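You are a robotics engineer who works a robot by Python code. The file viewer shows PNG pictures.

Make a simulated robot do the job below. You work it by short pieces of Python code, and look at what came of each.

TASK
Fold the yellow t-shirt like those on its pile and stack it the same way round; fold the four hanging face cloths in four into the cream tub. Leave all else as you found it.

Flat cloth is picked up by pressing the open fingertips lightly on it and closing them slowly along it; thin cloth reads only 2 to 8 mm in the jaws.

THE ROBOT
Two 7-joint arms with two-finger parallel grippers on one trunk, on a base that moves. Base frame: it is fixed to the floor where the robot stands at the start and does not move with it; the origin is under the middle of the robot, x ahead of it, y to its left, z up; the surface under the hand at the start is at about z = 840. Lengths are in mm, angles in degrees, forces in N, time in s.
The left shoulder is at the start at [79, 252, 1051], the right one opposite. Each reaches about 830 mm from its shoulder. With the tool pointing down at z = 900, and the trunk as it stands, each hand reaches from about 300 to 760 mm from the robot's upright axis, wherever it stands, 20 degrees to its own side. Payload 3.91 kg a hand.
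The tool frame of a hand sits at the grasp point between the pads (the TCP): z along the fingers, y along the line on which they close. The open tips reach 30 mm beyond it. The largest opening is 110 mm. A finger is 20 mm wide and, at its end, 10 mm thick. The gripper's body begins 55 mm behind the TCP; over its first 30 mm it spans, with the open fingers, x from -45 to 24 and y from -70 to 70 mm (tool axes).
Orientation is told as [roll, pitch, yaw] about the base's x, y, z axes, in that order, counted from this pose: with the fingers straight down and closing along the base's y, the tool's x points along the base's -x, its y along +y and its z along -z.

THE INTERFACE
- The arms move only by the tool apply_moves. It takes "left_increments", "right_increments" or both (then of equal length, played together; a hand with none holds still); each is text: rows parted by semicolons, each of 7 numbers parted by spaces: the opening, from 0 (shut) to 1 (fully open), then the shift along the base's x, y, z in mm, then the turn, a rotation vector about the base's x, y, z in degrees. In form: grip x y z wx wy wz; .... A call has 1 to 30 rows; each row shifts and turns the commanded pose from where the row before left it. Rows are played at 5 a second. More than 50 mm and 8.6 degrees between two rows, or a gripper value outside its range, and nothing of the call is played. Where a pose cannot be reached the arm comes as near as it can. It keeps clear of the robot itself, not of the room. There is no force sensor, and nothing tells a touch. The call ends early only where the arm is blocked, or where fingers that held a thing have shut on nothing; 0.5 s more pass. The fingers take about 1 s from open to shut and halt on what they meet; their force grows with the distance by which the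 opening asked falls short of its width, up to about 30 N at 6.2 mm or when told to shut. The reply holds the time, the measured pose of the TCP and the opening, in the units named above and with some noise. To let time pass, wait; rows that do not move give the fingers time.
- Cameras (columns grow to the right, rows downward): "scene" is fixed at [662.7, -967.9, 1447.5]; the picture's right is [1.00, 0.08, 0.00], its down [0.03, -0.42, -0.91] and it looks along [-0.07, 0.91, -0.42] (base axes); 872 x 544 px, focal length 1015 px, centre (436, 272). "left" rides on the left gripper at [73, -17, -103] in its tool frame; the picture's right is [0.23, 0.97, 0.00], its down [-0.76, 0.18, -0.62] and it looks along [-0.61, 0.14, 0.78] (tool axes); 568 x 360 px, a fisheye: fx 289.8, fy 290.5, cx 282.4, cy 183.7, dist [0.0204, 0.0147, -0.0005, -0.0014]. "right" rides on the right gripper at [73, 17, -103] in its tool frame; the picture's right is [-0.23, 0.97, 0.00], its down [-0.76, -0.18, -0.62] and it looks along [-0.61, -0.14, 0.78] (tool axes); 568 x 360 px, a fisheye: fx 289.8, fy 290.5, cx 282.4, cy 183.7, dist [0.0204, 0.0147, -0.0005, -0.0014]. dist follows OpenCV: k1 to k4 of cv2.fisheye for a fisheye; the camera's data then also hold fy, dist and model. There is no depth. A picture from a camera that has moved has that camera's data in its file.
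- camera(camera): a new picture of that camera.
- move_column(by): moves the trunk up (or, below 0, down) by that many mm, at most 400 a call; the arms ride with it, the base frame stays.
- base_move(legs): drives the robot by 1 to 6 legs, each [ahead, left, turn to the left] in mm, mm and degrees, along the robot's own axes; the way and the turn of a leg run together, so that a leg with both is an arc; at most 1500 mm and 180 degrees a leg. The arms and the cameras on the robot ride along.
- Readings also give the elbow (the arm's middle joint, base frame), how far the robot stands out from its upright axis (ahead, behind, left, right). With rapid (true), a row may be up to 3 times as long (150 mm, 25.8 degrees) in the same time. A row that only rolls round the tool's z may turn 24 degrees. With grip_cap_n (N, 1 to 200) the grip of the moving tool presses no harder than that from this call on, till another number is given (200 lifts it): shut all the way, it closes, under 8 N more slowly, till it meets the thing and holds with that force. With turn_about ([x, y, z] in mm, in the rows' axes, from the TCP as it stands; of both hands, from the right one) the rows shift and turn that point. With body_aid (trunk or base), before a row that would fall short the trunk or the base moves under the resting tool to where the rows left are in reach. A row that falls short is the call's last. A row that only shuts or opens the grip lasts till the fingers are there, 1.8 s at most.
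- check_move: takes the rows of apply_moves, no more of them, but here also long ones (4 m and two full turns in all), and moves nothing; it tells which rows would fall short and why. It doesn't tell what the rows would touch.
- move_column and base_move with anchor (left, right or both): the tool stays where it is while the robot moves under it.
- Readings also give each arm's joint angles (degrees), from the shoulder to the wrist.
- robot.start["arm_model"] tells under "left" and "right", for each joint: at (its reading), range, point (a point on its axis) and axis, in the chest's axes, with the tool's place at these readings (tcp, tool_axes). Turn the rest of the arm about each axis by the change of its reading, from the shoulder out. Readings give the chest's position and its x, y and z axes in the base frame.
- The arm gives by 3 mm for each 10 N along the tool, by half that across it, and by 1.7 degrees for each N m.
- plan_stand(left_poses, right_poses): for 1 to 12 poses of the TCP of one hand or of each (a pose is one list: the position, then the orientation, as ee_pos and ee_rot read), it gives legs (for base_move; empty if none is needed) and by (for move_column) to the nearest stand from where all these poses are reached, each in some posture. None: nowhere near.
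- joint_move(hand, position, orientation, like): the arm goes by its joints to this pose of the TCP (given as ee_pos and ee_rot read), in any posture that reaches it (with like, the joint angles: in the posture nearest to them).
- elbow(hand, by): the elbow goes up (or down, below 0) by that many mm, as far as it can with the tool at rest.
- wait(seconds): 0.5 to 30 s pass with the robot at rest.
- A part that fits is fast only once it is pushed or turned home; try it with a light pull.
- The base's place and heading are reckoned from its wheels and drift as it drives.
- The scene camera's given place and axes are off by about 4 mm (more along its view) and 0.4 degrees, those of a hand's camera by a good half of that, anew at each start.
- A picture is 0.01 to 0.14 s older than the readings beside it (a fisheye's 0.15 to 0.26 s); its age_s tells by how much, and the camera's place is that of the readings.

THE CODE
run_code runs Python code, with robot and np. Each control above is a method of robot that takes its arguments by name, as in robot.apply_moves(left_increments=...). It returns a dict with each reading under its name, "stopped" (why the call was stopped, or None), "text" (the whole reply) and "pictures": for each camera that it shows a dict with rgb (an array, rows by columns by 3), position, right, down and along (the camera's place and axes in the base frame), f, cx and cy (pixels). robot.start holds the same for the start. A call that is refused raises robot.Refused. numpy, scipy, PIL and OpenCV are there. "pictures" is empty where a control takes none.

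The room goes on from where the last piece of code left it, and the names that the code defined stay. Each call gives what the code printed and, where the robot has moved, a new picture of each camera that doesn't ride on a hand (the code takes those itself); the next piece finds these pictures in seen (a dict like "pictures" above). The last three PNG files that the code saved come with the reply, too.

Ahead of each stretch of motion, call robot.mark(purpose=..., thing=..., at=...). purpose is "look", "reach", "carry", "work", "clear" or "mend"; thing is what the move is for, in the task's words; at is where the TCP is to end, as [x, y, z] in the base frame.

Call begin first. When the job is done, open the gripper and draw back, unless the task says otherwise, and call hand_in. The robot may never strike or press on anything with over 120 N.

Request:
begin()

```text
The code runs in /workdir/runs/start0.
time: 0.0
left_ee_pos: [330.4, 156.8, 1080.7]
left_ee_rot: [-0.1, -0.1, -0.1]
left_gripper_width: 110.0
left_joint angles: [152.6, 42.1, -77.0, 125.5, 127.8, -102.0, 89.9]
left_elbow: [306.8, 454.0, 1187.9]
right_ee_pos: [389.7, -192.5, 1061.6]
right_ee_rot: [-0.2, -0.2, 0.3]
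right_gripper_width: 110.0
right_joint angles: [153.2, 47.1, -86.9, 119.6, -59.4, 101.2, -104.2]
right_elbow: [292.1, -475.9, 1177.0]
trunk travel left (down, up): [-313.0, 202.0]
robot x, y, heading: [-2.4, -1.1, 0.3]
stands out: [430.0, 310.0, 520.0, 540.0]
chest position: [62.0, -0.2, 1061.6]
chest axes: [[0.8393, 0.0, -0.5436], [0.0, 1.0, 0.0], [0.5436, 0.0, 0.8393]]
at 0 s; pictures: scene
```

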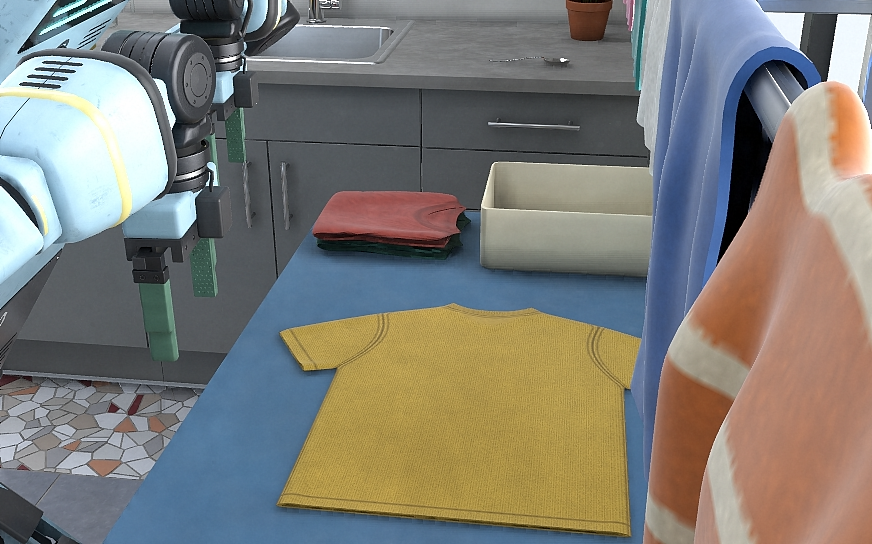

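```python
from PIL import Image
import cv2, json
print(robot.start.keys())
print(robot.start['text'])
print(robot.start['arm_model'])
def snap(c,name=None,scale=2):
    r=robot.camera(camera=c)
    p=r['pictures'][c]
    im=Image.fromarray(p['rgb'])
    im=im.resize((im.width*scale,im.height*scale),Image.LANCZOS)
    im.save(name or c+'.png')
    return p
pl=snap('left');pr=snap('right');ps=snap('scene')
for p in (pl,pr,ps): print({k:v for k,v in p.items() if k!='rgb'})
```

```text
dict_keys(['stopped', 'text', 'time', 'left_ee_pos', 'left_ee_rot', 'left_gripper_width', 'left_joint angles', 'left_elbow', 'right_ee_pos', 'right_ee_rot', 'right_gripper_width', 'right_joint angles', 'right_elbow', 'trunk travel left (down, up)', 'robot x, y, heading', 'stands out', 'chest position', 'chest axes', 'pictures', 'arm_model'])
time: 0.0
left_ee_pos: [330.4, 156.8, 1080.7]
left_ee_rot: [-0.1, -0.1, -0.1]
left_gripper_width: 110.0
left_joint angles: [152.6, 42.1, -77.0, 125.5, 127.8, -102.0, 89.9]
left_elbow: [306.8, 454.0, 1187.9]
right_ee_pos: [389.7, -192.5, 1061.6]
right_ee_rot: [-0.2, -0.2, 0.3]
right_gripper_width: 110.0
right_joint angles: [153.2, 47.1, -86.9, 119.6, -59.4, 101.2, -104.2]
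right_elbow: [292.1, -475.9, 1177.0]
trunk travel left (down, up): [-313.0, 202.0]
robot x, y, heading: [-2.4, -1.1, 0.3]
stands out: [430.0, 310.0, 520.0, 540.0]
chest position: [62.0, -0.2, 1061.6]
chest axes: [[0.8393, 0.0, -0.5436], [0.0, 1.0, 0.0], [0.5436, 0.0, 0.8393]]
{'left': {'at': [152.61, 42.15, -77.02, 125.47, 127.79, -102.02, 89.94], 'range': [[-66.0, 170.0], [-23.0, 147.0], [-147.0, 147.0], [2.0, 144.0], [-164.0, 164.0], [-115.0, 115.0], [-172.0, 172.0]], 'point': [[20.0, 182.0, 0.0], [20.0, 252.0, 0.0], [54.1, 319.0, 65.7], [136.6, 453.7, 239.6], [135.3, 361.4, 284.8], [111.3, 157.1, 321.3], [141.2, 157.0, 275.2]], 'axis': [[0.0, -1.0, 0.0], [-0.8879, 0.0, 0.4601], [-0.3411, -0.6711, -0.6583], [0.9345, -0.1665, -0.3146], [0.1153, 0.9778, -0.175], [-0.8388, 0.0015, -0.5445], [-0.5445, 0.0013, 0.8388]], 'slides': [False, False, False, False, False, False, False], 'tcp': [214.7, 156.9, 162.0], 'tool_axes': [[-0.8388, 0.0025, -0.5445], [0.0028, 1.0, 0.0003], [0.5445, -0.0013, -0.8388]]}, 'right': {'at': [153.22, 47.14, -86.9, 119.62, -59.36, 101.18, -104.21], 'range': [[-66.0, 170.0], [-23.0, 147.0], [-147.0, 147.0], [2.0, 144.0], [-164.0, 164.0], [-115.0, 115.0], [-172.0, 172.0]], 'point': [[20.0, -182.0, 0.0], [20.0, -252.0, 0.0], [50.6, -325.2, 60.6], [130.4, -475.6, 222.4], [151.8, -391.0, 276.7], [171.2, -191.9, 337.1], [201.3, -192.1, 291.1]], 'axis': [[0.0, -1.0, 0.0], [0.8928, 0.0, -0.4505], [0.3064, -0.733, 0.6072], [-0.9093, -0.0368, 0.4145], [0.0932, 0.9527, 0.2891], [-0.8123, 0.2407, -0.5312], [0.5467, -0.003, -0.8373]], 'slides': [False, False, False, False, False, False, False], 'tcp': [275.1, -192.5, 178.0], 'tool_axes': [[-0.8373, -0.0048, -0.5467], [-0.0024, 1.0, -0.0051], [0.5467, -0.003, -0.8373]]}}
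{'position': array([ 256.9,  140. , 1183.7]), 'right': array([-2.237e-01,  9.746e-01, -7.000e-04]), 'down': array([0.7618, 0.1754, 0.6237]), 'along': array([ 0.608 ,  0.1391, -0.7817]), 'f': 289.8, 'cx': 282.4, 'cy': 183.7, 'fy': 290.5, 'dist': array([ 0.0204,  0.0147, -0.0005, -0.0014]), 'model': 'fisheye', 'age_s': 0.236}
{'position': array([ 316.8, -175.9, 1163.2]), 'right': array([ 0.2235,  0.9747, -0.0014]), 'down': array([ 0.7602, -0.1735,  0.6261]), 'along': array([ 0.61  , -0.141 , -0.7798]), 'f': 289.8, 'cx': 282.4, 'cy': 183.7, 'fy': 290.5, 'dist': array([ 0.0204,  0.0147, -0.0005, -0.0014]), 'model': 'fisheye', 'age_s': 0.21}
{'position': array([ 662.7, -967.9, 1447.5]), 'right': array([0.9971, 0.0762, 0.    ]), 'down': array([ 0.0318, -0.4167, -0.9085]), 'along': array([-0.0692,  0.9059, -0.4179]), 'f': 1015.1, 'cx': 436.0, 'cy': 272.0, 'age_s': 0.081}
at 0 s; pictures: left.png, right.png, scene.png
```

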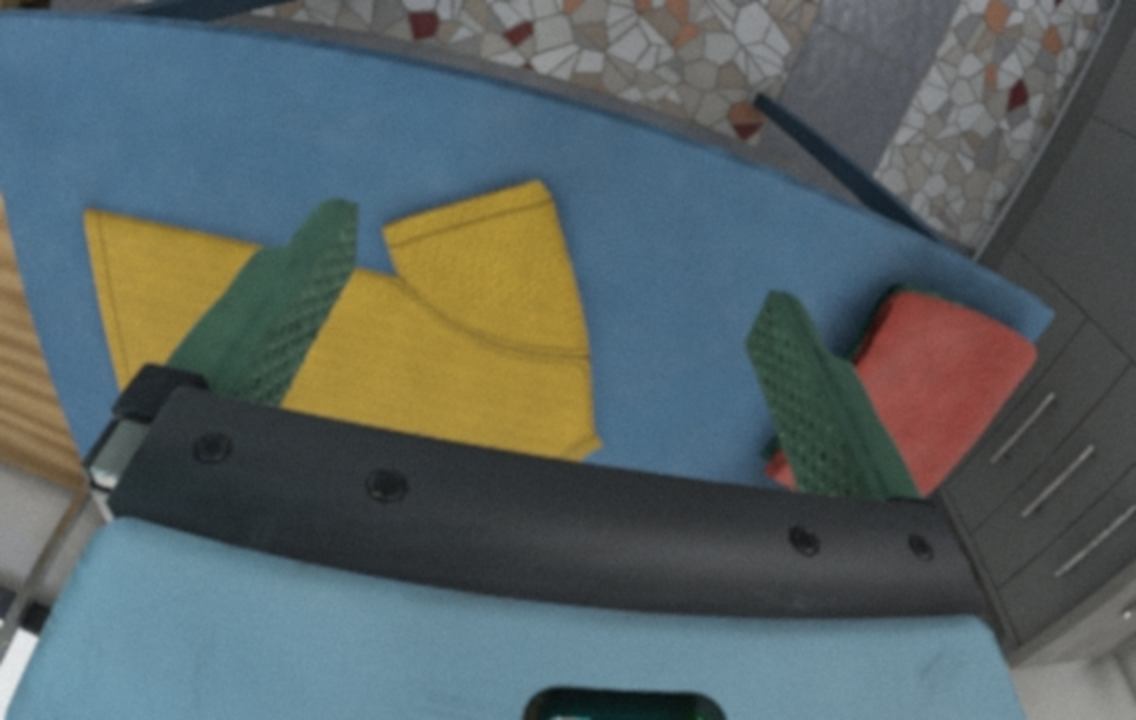

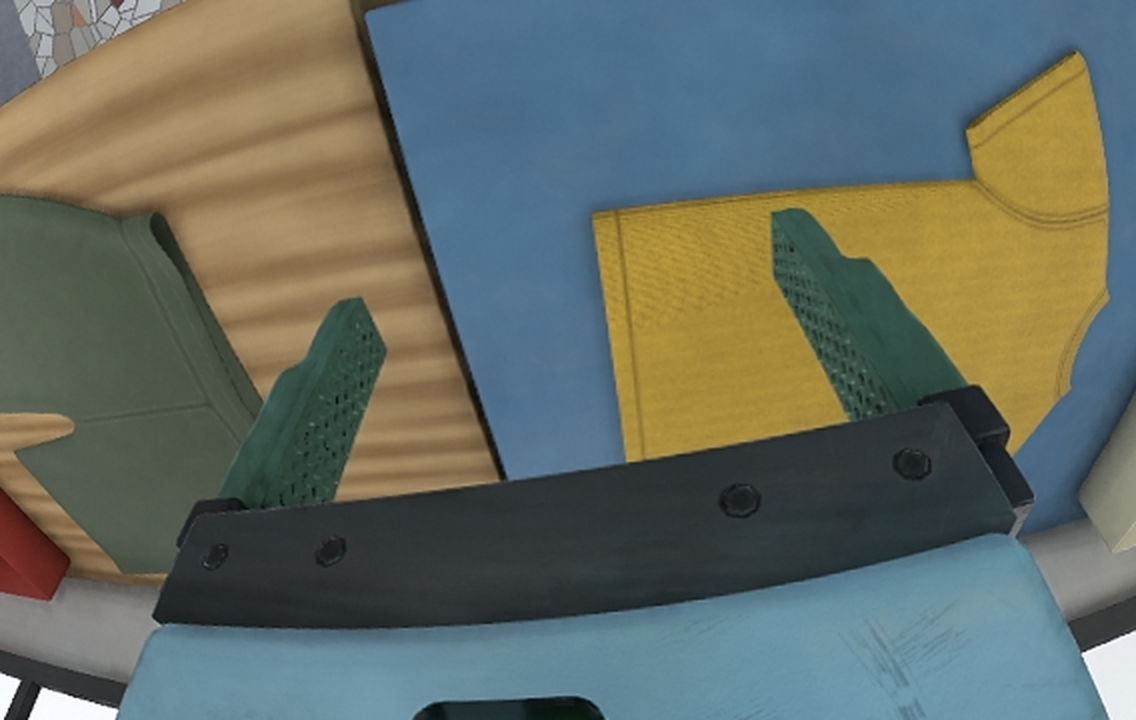

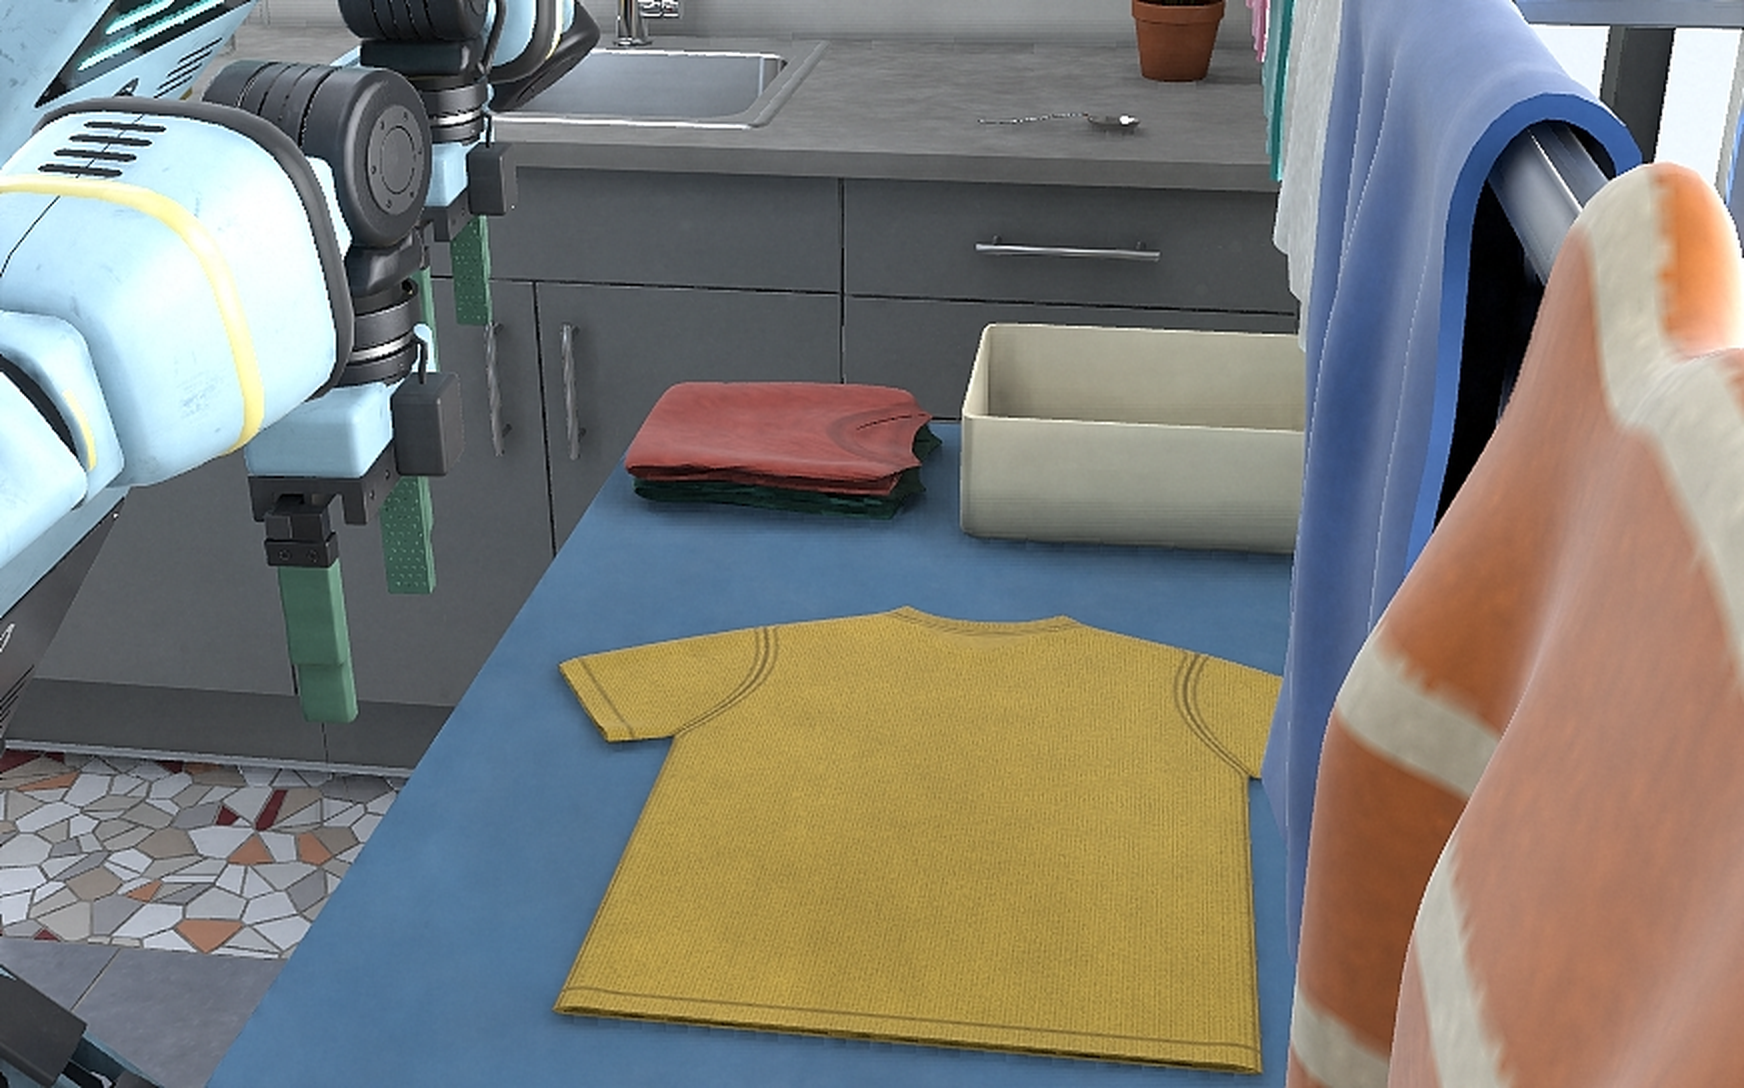

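```python
def ray(p,u,v):
    if p.get('model')=='fisheye':
        K=np.array([[p['f'],0,p['cx']],[0,p['fy'],p['cy']],[0,0,1]])
        x=(u-p['cx'])/p['f']; y=(v-p['cy'])/p['fy']
        td=np.hypot(x,y); th=td; k=p['dist']
        for _ in range(30):
            f=th*(1+k[0]*th**2+k[1]*th**4+k[2]*th**6+k[3]*th**8)-td
            df=1+3*k[0]*th**2+5*k[1]*th**4+7*k[2]*th**6+9*k[3]*th**8
            th-=f/df
        s=np.sin(th)/max(td,1e-9)
        d=np.array(p['right'])*x*s+np.array(p['down'])*y*s+np.array(p['along'])*np.cos(th)
    else:
        d=np.array(p['right'])*(u-p['cx'])/p['f']+np.array(p['down'])*(v-p['cy'])/p['f']+np.array(p['along'])
    return np.array(p['position']),d/np.linalg.norm(d)
def onz(p,u,v,z=840):
    o,d=ray(p,u,v); return o+d*(z-o[2])/d[2]
def onx(p,u,v,x):
    o,d=ray(p,u,v); return o+d*(x-o[0])/d[0]
def ony(p,u,v,y):
    o,d=ray(p,u,v); return o+d*(y-o[1])/d[1]
def proj(p,P):
    P=np.asarray(P,float); q=P-np.array(p['position'])
    x=q@np.array(p['right']); y=q@np.array(p['down']); z=q@np.array(p['along'])
    if p.get('model')=='fisheye':
        r=np.hypot(x,y); th=np.arctan2(r,z); k=p['dist']
        td=th*(1+k[0]*th**2+k[1]*th**4+k[2]*th**6+k[3]*th**8)
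        r=np.maximum(r,1e-9)
        return np.stack([p['cx']+p['f']*td*x/r,p['cy']+p['fy']*td*y/r],-1)
    return np.stack([p['cx']+p['f']*x/z,p['cy']+p['f']*y/z],-1)
def tri(*obs):
    A=np.zeros((3,3));b=np.zeros(3);R=[]
    for p,u,v in obs:
        o,d=ray(p,u,v);M=np.eye(3)-np.outer(d,d);A+=M;b+=M@o;R.append((o,M))
    X=np.linalg.solve(A,b)
    return X.round(1),[round(float(np.linalg.norm(M@(X-o))),1) for o,M in R]
def ortho(p,xr,yr,z=840,s=1.5,grid=50):
    # top view: picture up = +x, picture left = +y
    xs=np.arange(xr[1],xr[0],-1/s); ys=np.arange(yr[1],yr[0],-1/s)
    Y,X=np.meshgrid(ys,xs); P=np.stack([X,Y,np.full_like(X,z)],-1)
    uv=proj(p,P).astype(np.float32)
    im=cv2.remap(p['rgb'],uv[...,0],uv[...,1],cv2.INTER_CUBIC)
    im=np.ascontiguousarray(im)
    if grid:
        ov=im.copy()
        for x in range(int(np.ceil(xr[0]/grid))*grid,int(xr[1]),grid):
            r=int(round((xr[1]-x)*s)); cv2.line(ov,(0,r),(im.shape[1],r),(255,255,255),1)
        for y in range(int(np.ceil(yr[0]/grid))*grid,int(yr[1]),grid):
            c=int(round((yr[1]-y)*s)); cv2.line(ov,(c,0),(c,im.shape[0]),(255,255,255),1)
        im=cv2.addWeighted(ov,0.3,im,0.7,0)
        for x in range(int(np.ceil(xr[0]/grid))*grid,int(xr[1]),grid):
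            r=int(round((xr[1]-x)*s)); cv2.putText(im,str(x),(2,r-2),0,0.4,(255,255,255),1)
        for y in range(int(np.ceil(yr[0]/grid))*grid,int(yr[1]),grid):
            c=int(round((yr[1]-y)*s)); cv2.putText(im,str(y),(c+2,12),0,0.4,(255,255,255),1)
    return im
def save(im,name): Image.fromarray(im).save(name)
def crop(p,box,s,name):
    im=Image.fromarray(p['rgb']).crop(box); im.resize((im.width*s,im.height*s),Image.BICUBIC).save(name)
np.set_printoptions(suppress=True,precision=1)
pl0,pr0,ps0=pl,pr,ps
print('hem near',tri((ps,278,504),(pl,43,105),(pr,296.5,106.5)))
print('sleeve top',tri((ps,279.5,332),(pl,271,90.5),(pr,539.5,25)))
print('sleeve bot',tri((ps,304,371),(pl,191.5,114),(pr,483,64.5)))
print('armpit',tri((ps,337,368),(pl,198,138),(pr,487,90)))
print('neck',tri((ps,453,303),(pl,301,222),(pr,555,149)))
save(ortho(ps,(200,1100),(-400,800),s=1.2),'o_scene.png')
crop(ps,(295,170,495,280),7,'pile.png')
save(np.vstack([ortho(pl,(150,800),(-600,800),s=1),ortho(pr,(150,1000),(-600,800),s=1)]),'o_h.png')
```

```text
hem near (array([ 454.2, -192.7,  842.5]), [2.5, 0.4, 2.7])
sleeve top (array([382.6, 152.1, 840.6]), [4.5, 2.3, 3.8])
sleeve bot (array([433.3,  55.5, 842.9]), [4.7, 2.7, 3.3])
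armpit (array([469.8,  66.8, 841.9]), [4.0, 2.2, 3.5])
neck (array([595.2, 247.6, 842.8]), [2.6, 2.2, 3.0])
at 0 s; pictures: o_scene.png, pile.png, o_h.png
```

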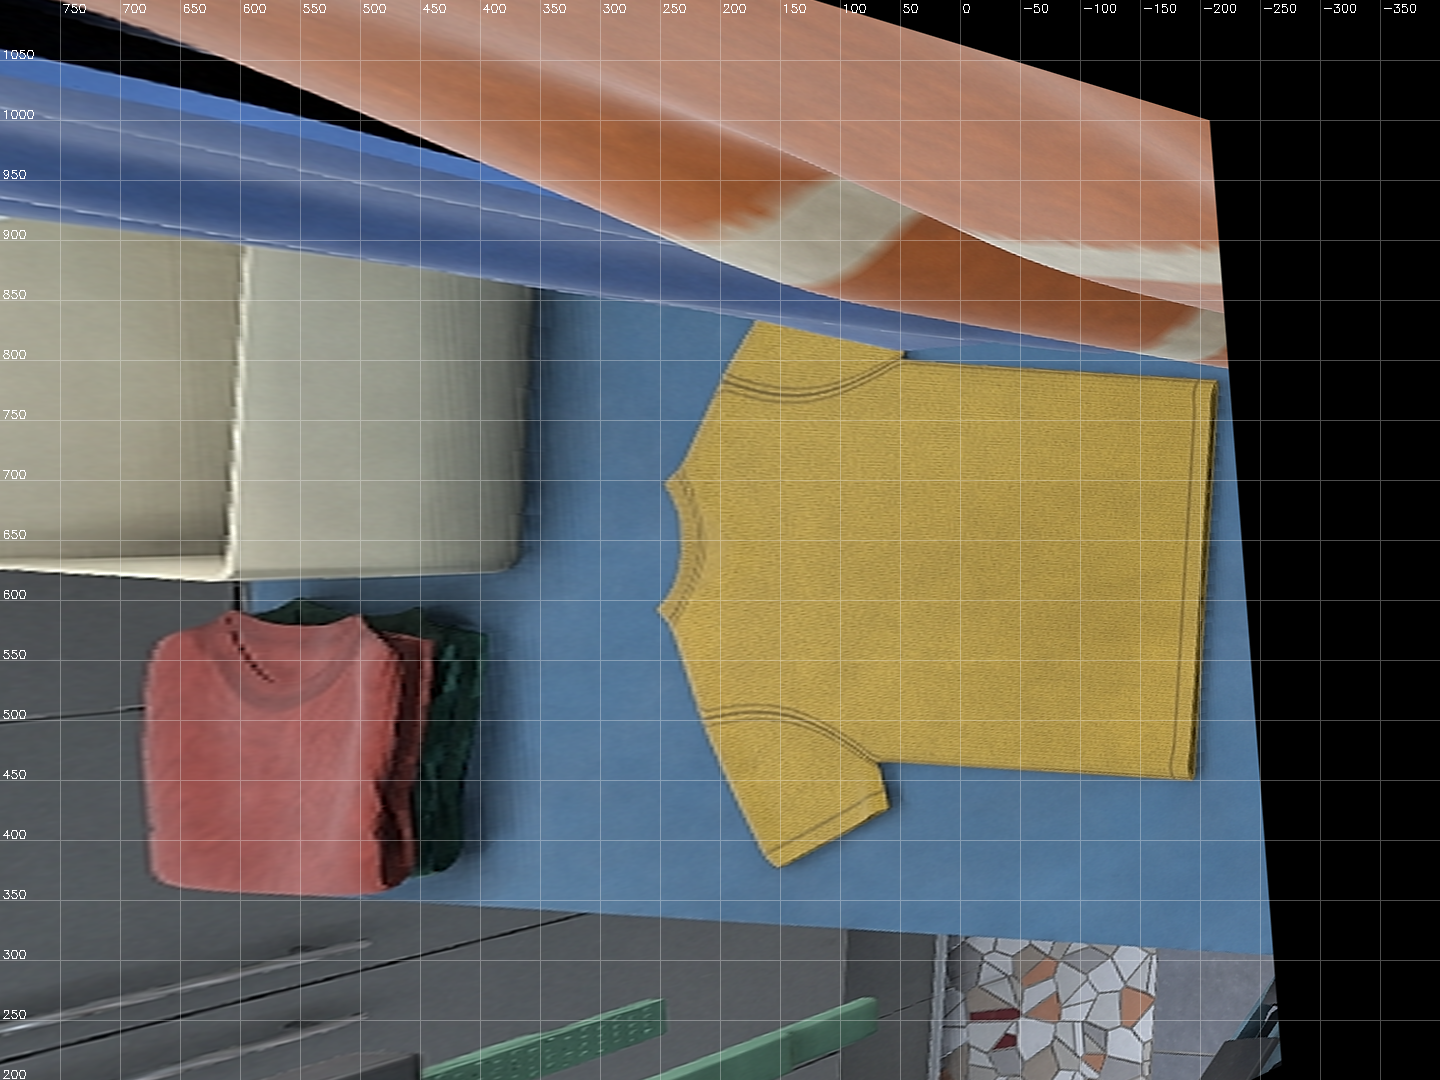

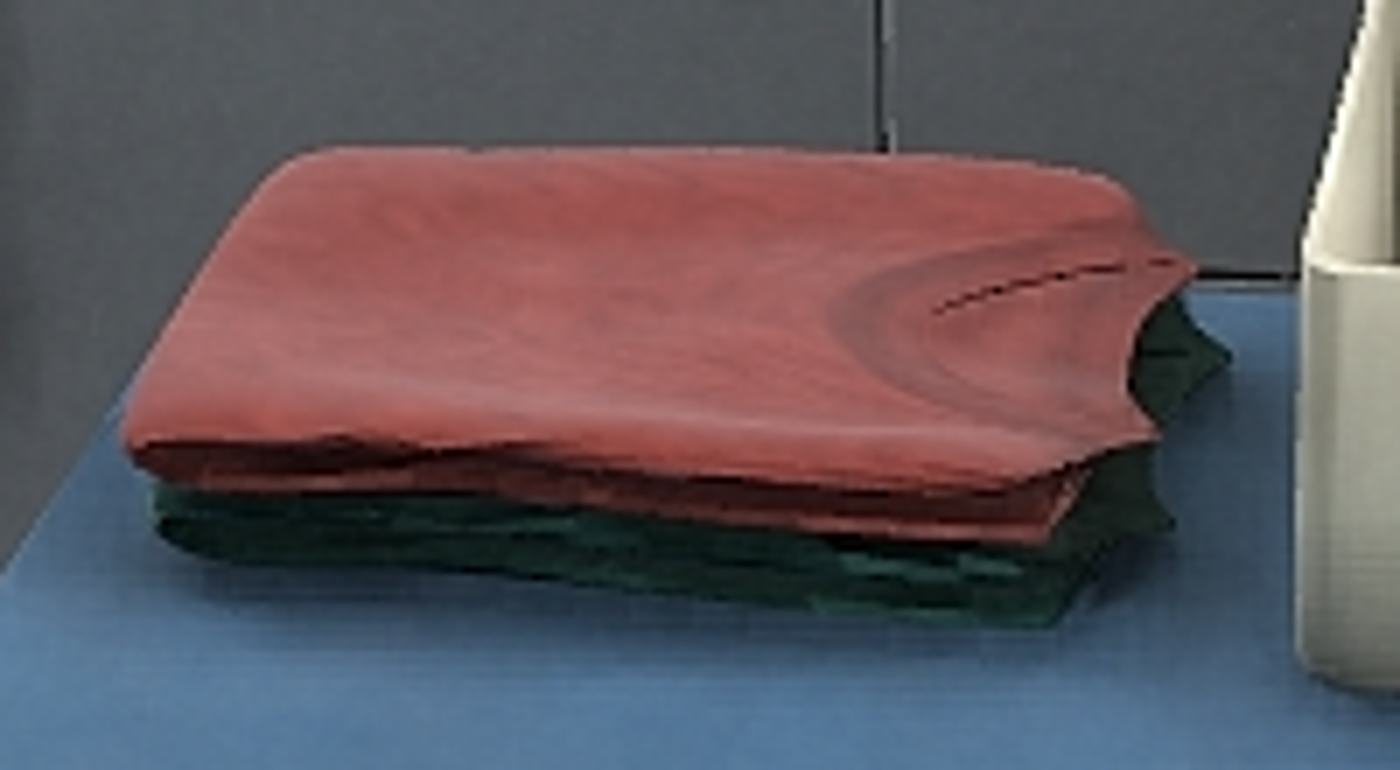

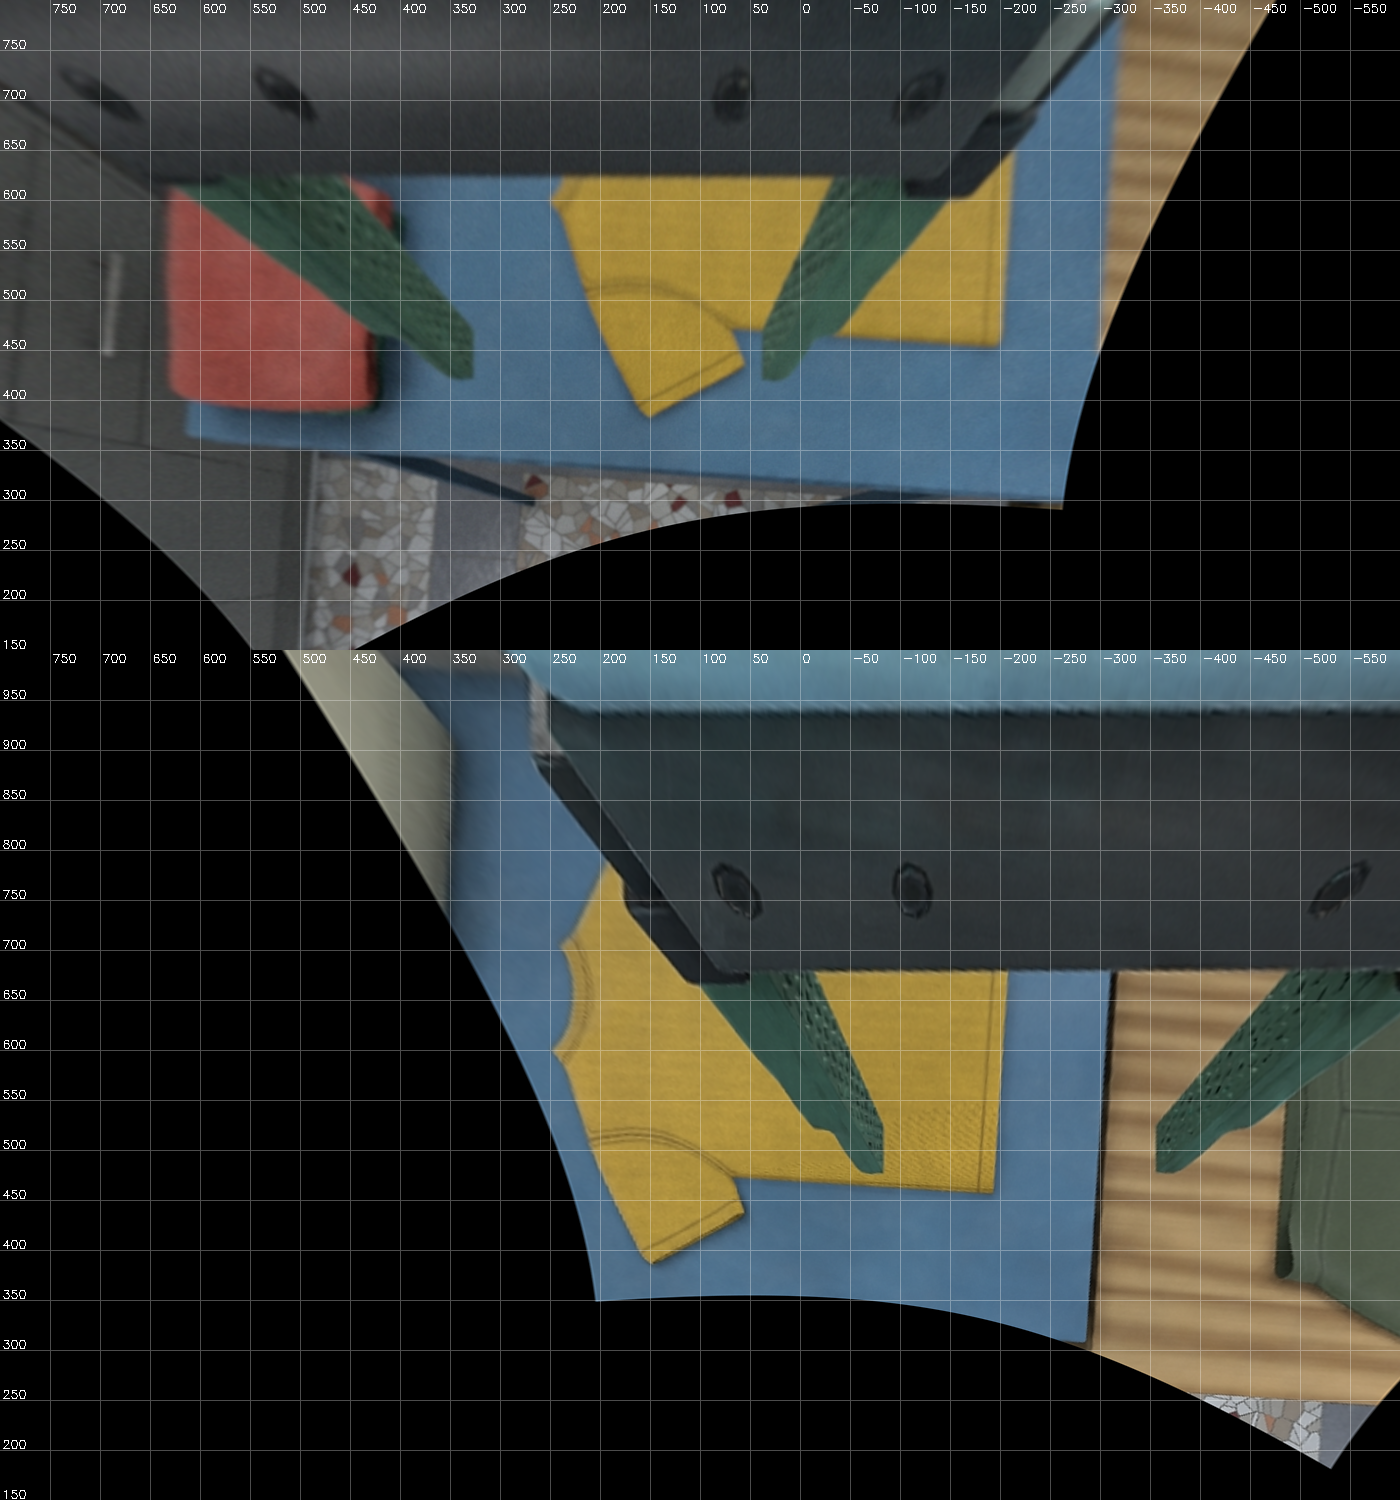

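```python
from scipy.spatial.transform import Rotation as Rot, Slerp
from scipy.interpolate import PchipInterpolator, CubicSpline
R0=np.diag([-1.,1,-1])
def E(r,p,y): return Rot.from_euler('xyz',[r,p,y],degrees=True)
def RV(*v): return Rot.from_rotvec(np.array(v,float),degrees=True)
def toolaxes(R): return R.as_matrix()@R0
last=robot.start
cmd={}
def sync(r=None,hands=('left','right')):
    r=r or last
    for h in hands:
        g=cmd[h][2] if h in cmd else 1.0
        cmd[h]=[np.array(r[h+'_ee_pos'],float),E(*r[h+'_ee_rot']),g]
sync()
def rows_from(h,poses):
    p,R,g=cmd[h]; out=[]
    for (p2,R2,g2) in poses:
        d=np.asarray(p2,float)-p; w=(R2*R.inv()).as_rotvec(degrees=True)
        out.append([g2,*d,*w]); p,R=np.asarray(p2,float),R2
    return np.array(out)
def txt(rows): return '; '.join(' '.join('%.3f'%x for x in r) for r in rows)
def path(h,wps,ns,ease=True,start=None):
    """waypoints (pos,R,grip) with rows per leg; smooth through them"""
    s=start or cmd[h]
    W=[s]+[list(w) for w in wps]
    for i in range(1,len(W)):
        for k in range(3):
            if W[i][k] is None: W[i][k]=W[i-1][k]
    t=np.concatenate([[0],np.cumsum(ns)]).astype(float)
    P=np.array([np.asarray(w[0],float) for w in W]); G=np.array([w[2] for w in W],float)
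    N=int(t[-1]); ts=np.arange(1,N+1).astype(float)
    if ease and N>=4:
        v=np.ones(N); v[0]=0.55; v[-1]=0.45
        if N>=8: v[1]=0.9; v[-2]=0.8
        ts=np.cumsum(v)/v.sum()*N
    ts=np.clip(ts,0,t[-1])
    pp=PchipInterpolator(t,P)(ts) if len(W)>2 else np.array([P[0]+(P[1]-P[0])*x/t[-1] for x in ts])
    RR=Slerp(t,Rot.concatenate([w[1] for w in W]))(ts)
    gg=np.interp(ts,t,G)
    return [(pp[i],RR[i],float(gg[i])) for i in range(N)]
def show(r):
    s='t=%.1f '%r['time']
    for h in ('left','right'):
        s+='\n %s pos %s rot %s w %.1f  err %s j %s'%(h,r[h+'_ee_pos'],r[h+'_ee_rot'],r[h+'_gripper_width'],(np.array(r[h+'_ee_pos'])-cmd[h][0]).round(1),np.round(r[h+'_joint angles']).astype(int).tolist())
    print(s,'\n stopped:',r['stopped'],'chest',r['chest position'],'base',r['robot x, y, heading'])
def mk(L,Rr):
    kw={}
    n=max(len(L or []),len(Rr or []))
    for h,P in (('left',L),('right',Rr)):
        if P:
            P=list(P)+[P[-1]]*(n-len(P))
            kw[h+'_increments']=txt(rows_from(h,P))
    return kw
def check(L=None,Rr=None):
    r=robot.check_move(**mk(L,Rr)); print(r['text']); return r
def go(L=None,Rr=None,quiet=False,**kw):
    global last
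    n=max(len(L or []),len(Rr or []))
    if L: L=list(L)+[L[-1]]*(n-len(L))
    if Rr: Rr=list(Rr)+[Rr[-1]]*(n-len(Rr))
    for h,P in (('left',L),('right',Rr)):
        if P:
            rw=rows_from(h,P)
            assert np.linalg.norm(rw[:,1:4],axis=1).max()<=50 or kw.get('rapid'),(h,'step',np.linalg.norm(rw[:,1:4],axis=1))
            assert np.linalg.norm(rw[:,4:7],axis=1).max()<=8.6 or kw.get('rapid'),(h,'turn',np.linalg.norm(rw[:,4:7],axis=1))
    for i in range(0,n,30):
        l=L[i:i+30] if L else None; rr=Rr[i:i+30] if Rr else None
        r=robot.apply_moves(**mk(l,rr),**kw); last=r
        for h,P in (('left',l),('right',rr)):
            if P: cmd[h]=[np.asarray(P[-1][0],float),P[-1][1],P[-1][2]]
        if r['stopped']:
            print(r['text']); show(r); sync(r,[h for h,P in (('left',l),('right',rr)) if P]); raise RuntimeError('stopped: '+str(r['stopped']))
    if not quiet: show(r)
    return r
for n,(u,v) in dict(nl=(312,232),nr=(446,238),fl=(337,191),fr=(455,196),neck1=(460,232),neck2=(466,208)).items(): print(n,onz(ps,u,v,878))
L=path('left',[((490,200,1170),E(0,-72,10),1)],[11])
Rr=path('right',[((510,-190,1160),E(0,-72,0),1)],[11])
r=check(L,Rr); print(r.keys())
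```

```text
nl [376.2 392.9 878. ]
nr [573.9 385.2 878. ]
fl [384.1 568.3 878. ]
fr [576.6 559.7 878. ]
neck1 [592.8 409.5 878. ]
neck2 [596.8 507.8 878. ]
left hand would fall short: row 2, 3, 4, 5, 6, 7, 8, 9, 10, 11 (row 2: the arm would meet the robot's body; short by 4.0 mm and 2.0 degrees; another posture of the arm reaches the last pose; with body_aid the robot looks for a place from which the rows are in reach)
dict_keys(['stopped', 'text', 'left hand would fall short', 'pictures'])
at 0 s; pictures: scene
```

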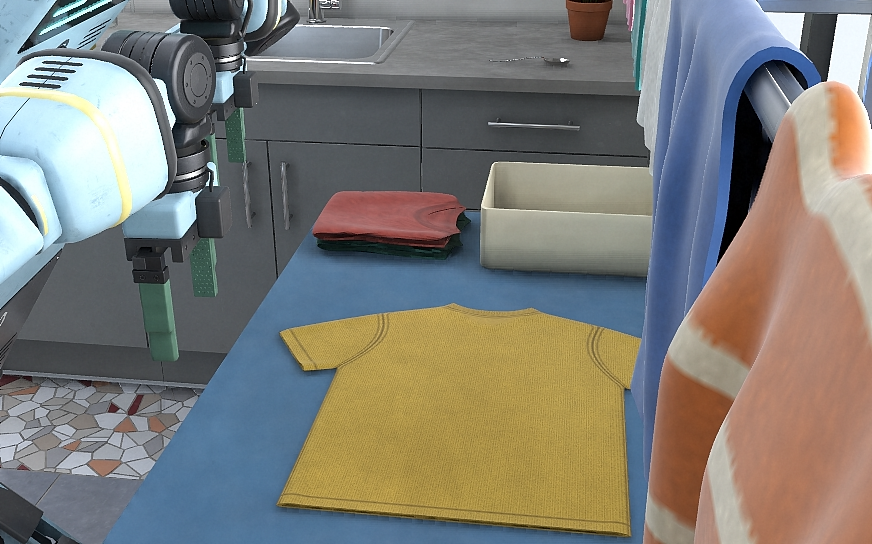

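```python
AM=robot.start['arm_model']
def fk(h,q,r=None):
    r=r or last
    m=AM[h]; T=np.eye(4); pts=[]
    for i in range(7):
        a=np.array(m['axis'][i]); a=a/np.linalg.norm(a); p=np.array(m['point'][i])
        pts.append((T@np.r_[p,1])[:3])
        Rm=Rot.from_rotvec(a*np.radians(q[i]-m['at'][i])).as_matrix()
        Ti=np.eye(4);Ti[:3,:3]=Rm;Ti[:3,3]=p-Rm@p; T=T@Ti
    tcp=(T@np.r_[m['tcp'],1])[:3]; ax=T[:3,:3]@np.array(m['tool_axes']).T
    C=np.array(r['chest axes']).T; c=np.array(r['chest position'])
    return C@tcp+c, C@ax, np.array([C@p+c for p in pts])
for h in ('left','right'):
    a,b,c=fk(h,last[h+'_joint angles']); print(a,b.round(2).tolist(),c)
for tgt in [((540,230,1150),E(0,-70,0)),((560,200,1130),E(0,-65,0)),((520,280,1170),E(0,-70,10))]:
    L=path('left',[((400,190,1090),E(0,-12,0),1),(tgt[0],tgt[1],1)],[2,9],ease=False)
    r=check(L,None)
check(None,Rr)
```

```text
[ 330.   156.4 1080.8] [[-1.0, 0.0, 0.0], [0.0, 1.0, -0.0], [-0.0, -0.0, -1.0]] [[  78.8  181.8 1050.7]
 [  78.8  251.8 1050.7]
 [ 143.2  318.7 1087.4]
 [ 307.1  453.3 1188.5]
 [ 330.4  360.9 1227.1]
 [ 329.8  156.6 1270.7]
 [ 329.9  156.5 1215.7]]
[ 389.8 -192.6 1061.4] [[-1.0, -0.0, 0.0], [-0.0, 1.0, -0.0], [-0.0, -0.0, -1.0]] [[  78.8 -182.2 1050.7]
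 [  78.8 -252.2 1050.7]
 [ 137.5 -325.4 1085. ]
 [ 292.5 -475.6 1177.4]
 [ 340.  -391.  1211.3]
 [ 389.1 -191.9 1251.4]
 [ 389.3 -192.1 1196.4]]
every row is in reach
every row is in reach
every row is in reach
every row is in reach
at 0 s; pictures: scene
```

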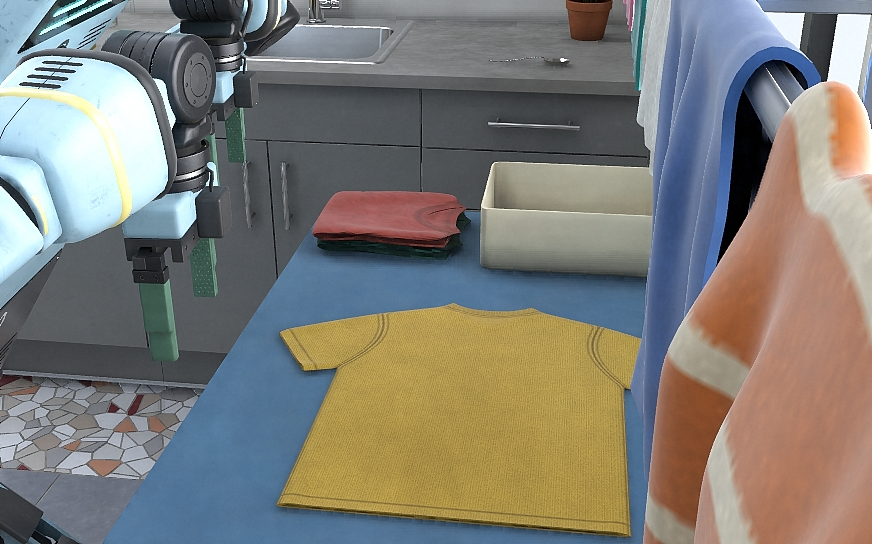

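```python
robot.mark(purpose='look',thing='hanging face cloths and the room under their rail',at=[540,230,1130])
L=path('left',[((400,190,1085),E(0,-12,0),1),((540,230,1130),E(0,-70,0),1)],[2,9])
Rr=path('right',[((550,-190,1120),E(0,-70,0),1)],[11])
r=check(L,Rr)
go(L,Rr)
pl1=snap('left');pr1=snap('right')
```

```text
every row is in reach
t=2.7 
 left pos [539.3, 230.0, 1130.4] rot [0.5, -70.1, -0.4] w 110.0  err [-0.7 -0.   0.4] j [143, 57, -82, 132, 47, -82, 76]
 right pos [550.0, -189.4, 1119.3] rot [0.1, -70.0, 0.0] w 110.0  err [ 0.   0.6 -0.7] j [147, 50, -89, 130, -135, 83, -98] 
 stopped: None chest [62.0, -0.3, 1061.8] base [-2.4, -1.1, 0.3]
at 3 s; pictures: scene, left.png, right.png
```

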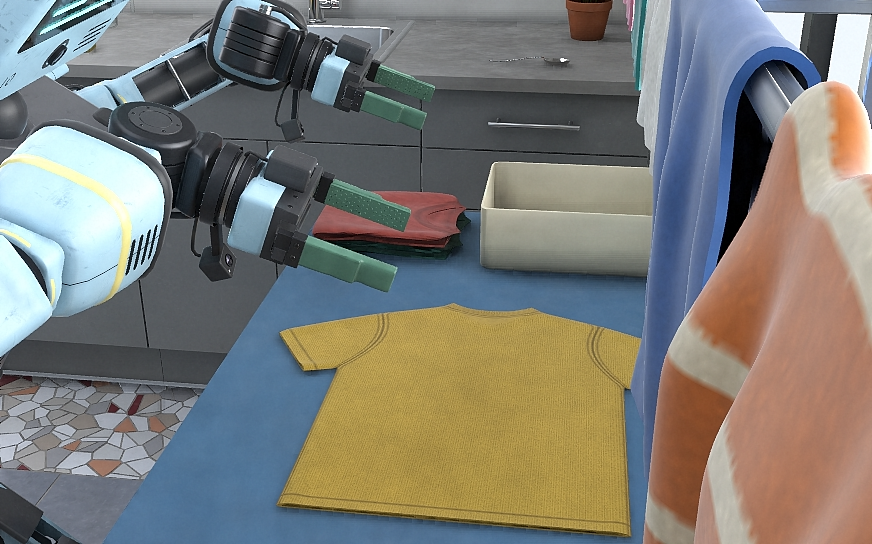

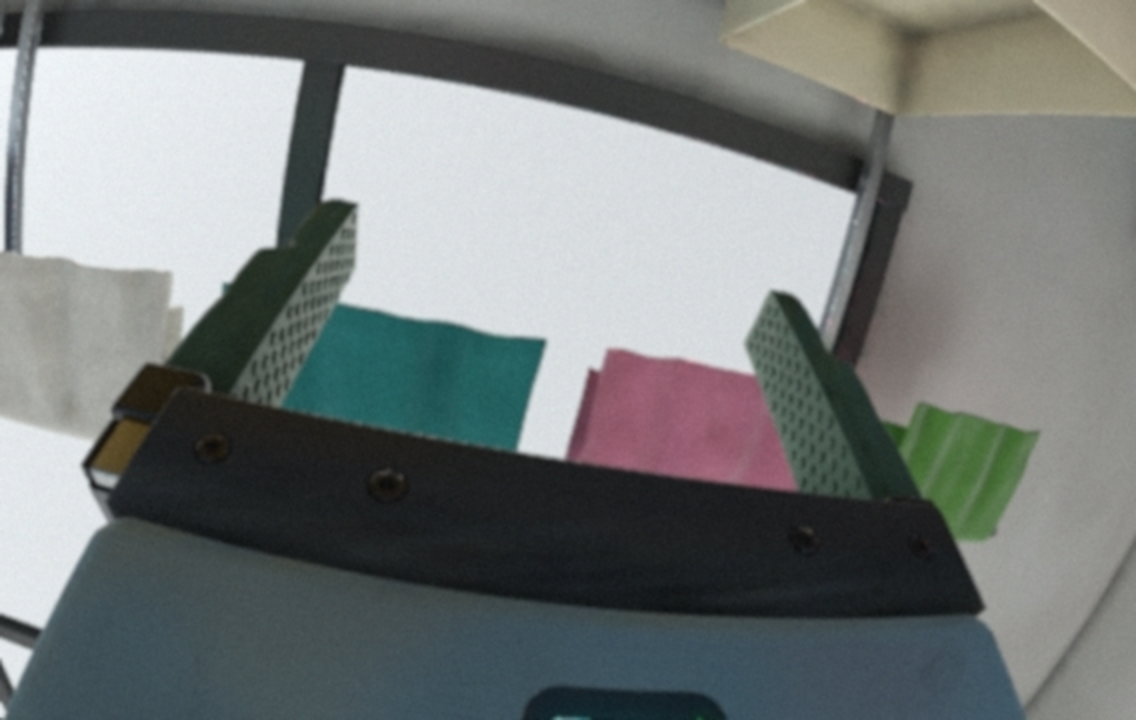

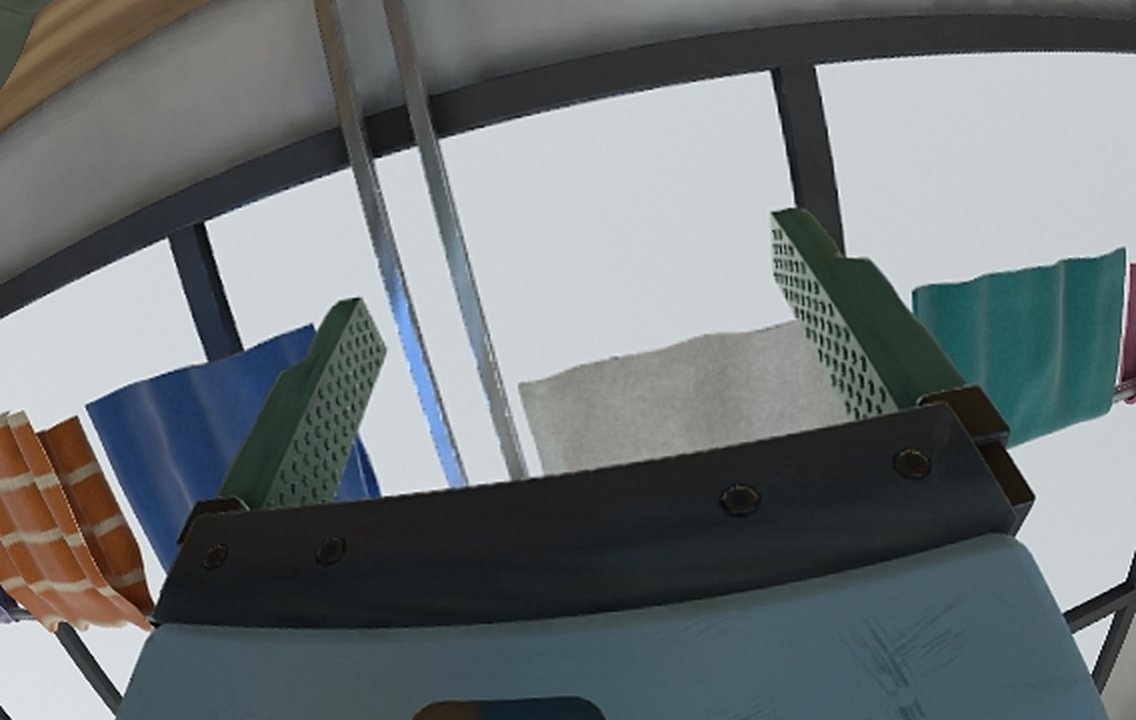

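```python
def front(p,x0,yr,zr,s=1.0,grid=50,slope=0.06):
    zs=np.arange(zr[1],zr[0],-1/s); ys=np.arange(yr[1],yr[0],-1/s)
    Y,Z=np.meshgrid(ys,zs); P=np.stack([x0+slope*Y,Y,Z],-1)
    uv=proj(p,P).astype(np.float32)
    im=np.ascontiguousarray(cv2.remap(p['rgb'],uv[...,0],uv[...,1],cv2.INTER_CUBIC))
    ov=im.copy()
    for z in range(int(np.ceil(zr[0]/grid))*grid,int(zr[1]),grid):
        r=int(round((zr[1]-z)*s)); cv2.line(ov,(0,r),(im.shape[1],r),(255,0,0),1); cv2.putText(im,str(z),(2,r-2),0,0.4,(255,0,0),1);cv2.putText(ov,str(z),(2,r-2),0,0.4,(255,0,0),1)
    for y in range(int(np.ceil(yr[0]/grid))*grid,int(yr[1]),grid):
        c=int(round((yr[1]-y)*s)); cv2.line(ov,(c,0),(c,im.shape[0]),(255,0,0),1); cv2.putText(im,str(y),(c+2,12),0,0.4,(255,0,0),1);cv2.putText(ov,str(y),(c+2,12),0,0.4,(255,0,0),1)
    return cv2.addWeighted(ov,0.25,im,0.75,0)
print('teal L bottom',tri((pl1,272.5,169.5),(pr1,562.5,124)))
print('teal R bottom',tri((pl1,112,142),(pr1,456.5,144)))
print('blue bottom R',[onx(pr1,43,202,x) for x in (780,820,860)])
print('blue bottom L',[onx(pr1,156,162,x) for x in (780,820,860)])
save(np.vstack([front(pl1,850,(-700,1000),(850,1500),0.9),front(pr1,850,(-700,1000),(850,1500),0.9)]),'f.png')
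crop(seen['scene'] if False else ps0,(590,0,730,200),6,'c.png')
```

```text
teal L bottom (array([ 811. ,  253. , 1199.8]), [5.7, 5.7])
teal R bottom (array([ 794.4,   20.7, 1197. ]), [5.2, 5.2])
blue bottom R [array([ 780. , -668.6, 1148.1]), array([ 820. , -725. , 1155.2]), array([ 860. , -781.5, 1162.4])]
blue bottom L [array([ 780. , -390.7, 1133.2]), array([ 820. , -415.5, 1138.7]), array([ 860. , -440.3, 1144.2])]
at 3 s; pictures: f.png, c.png
```

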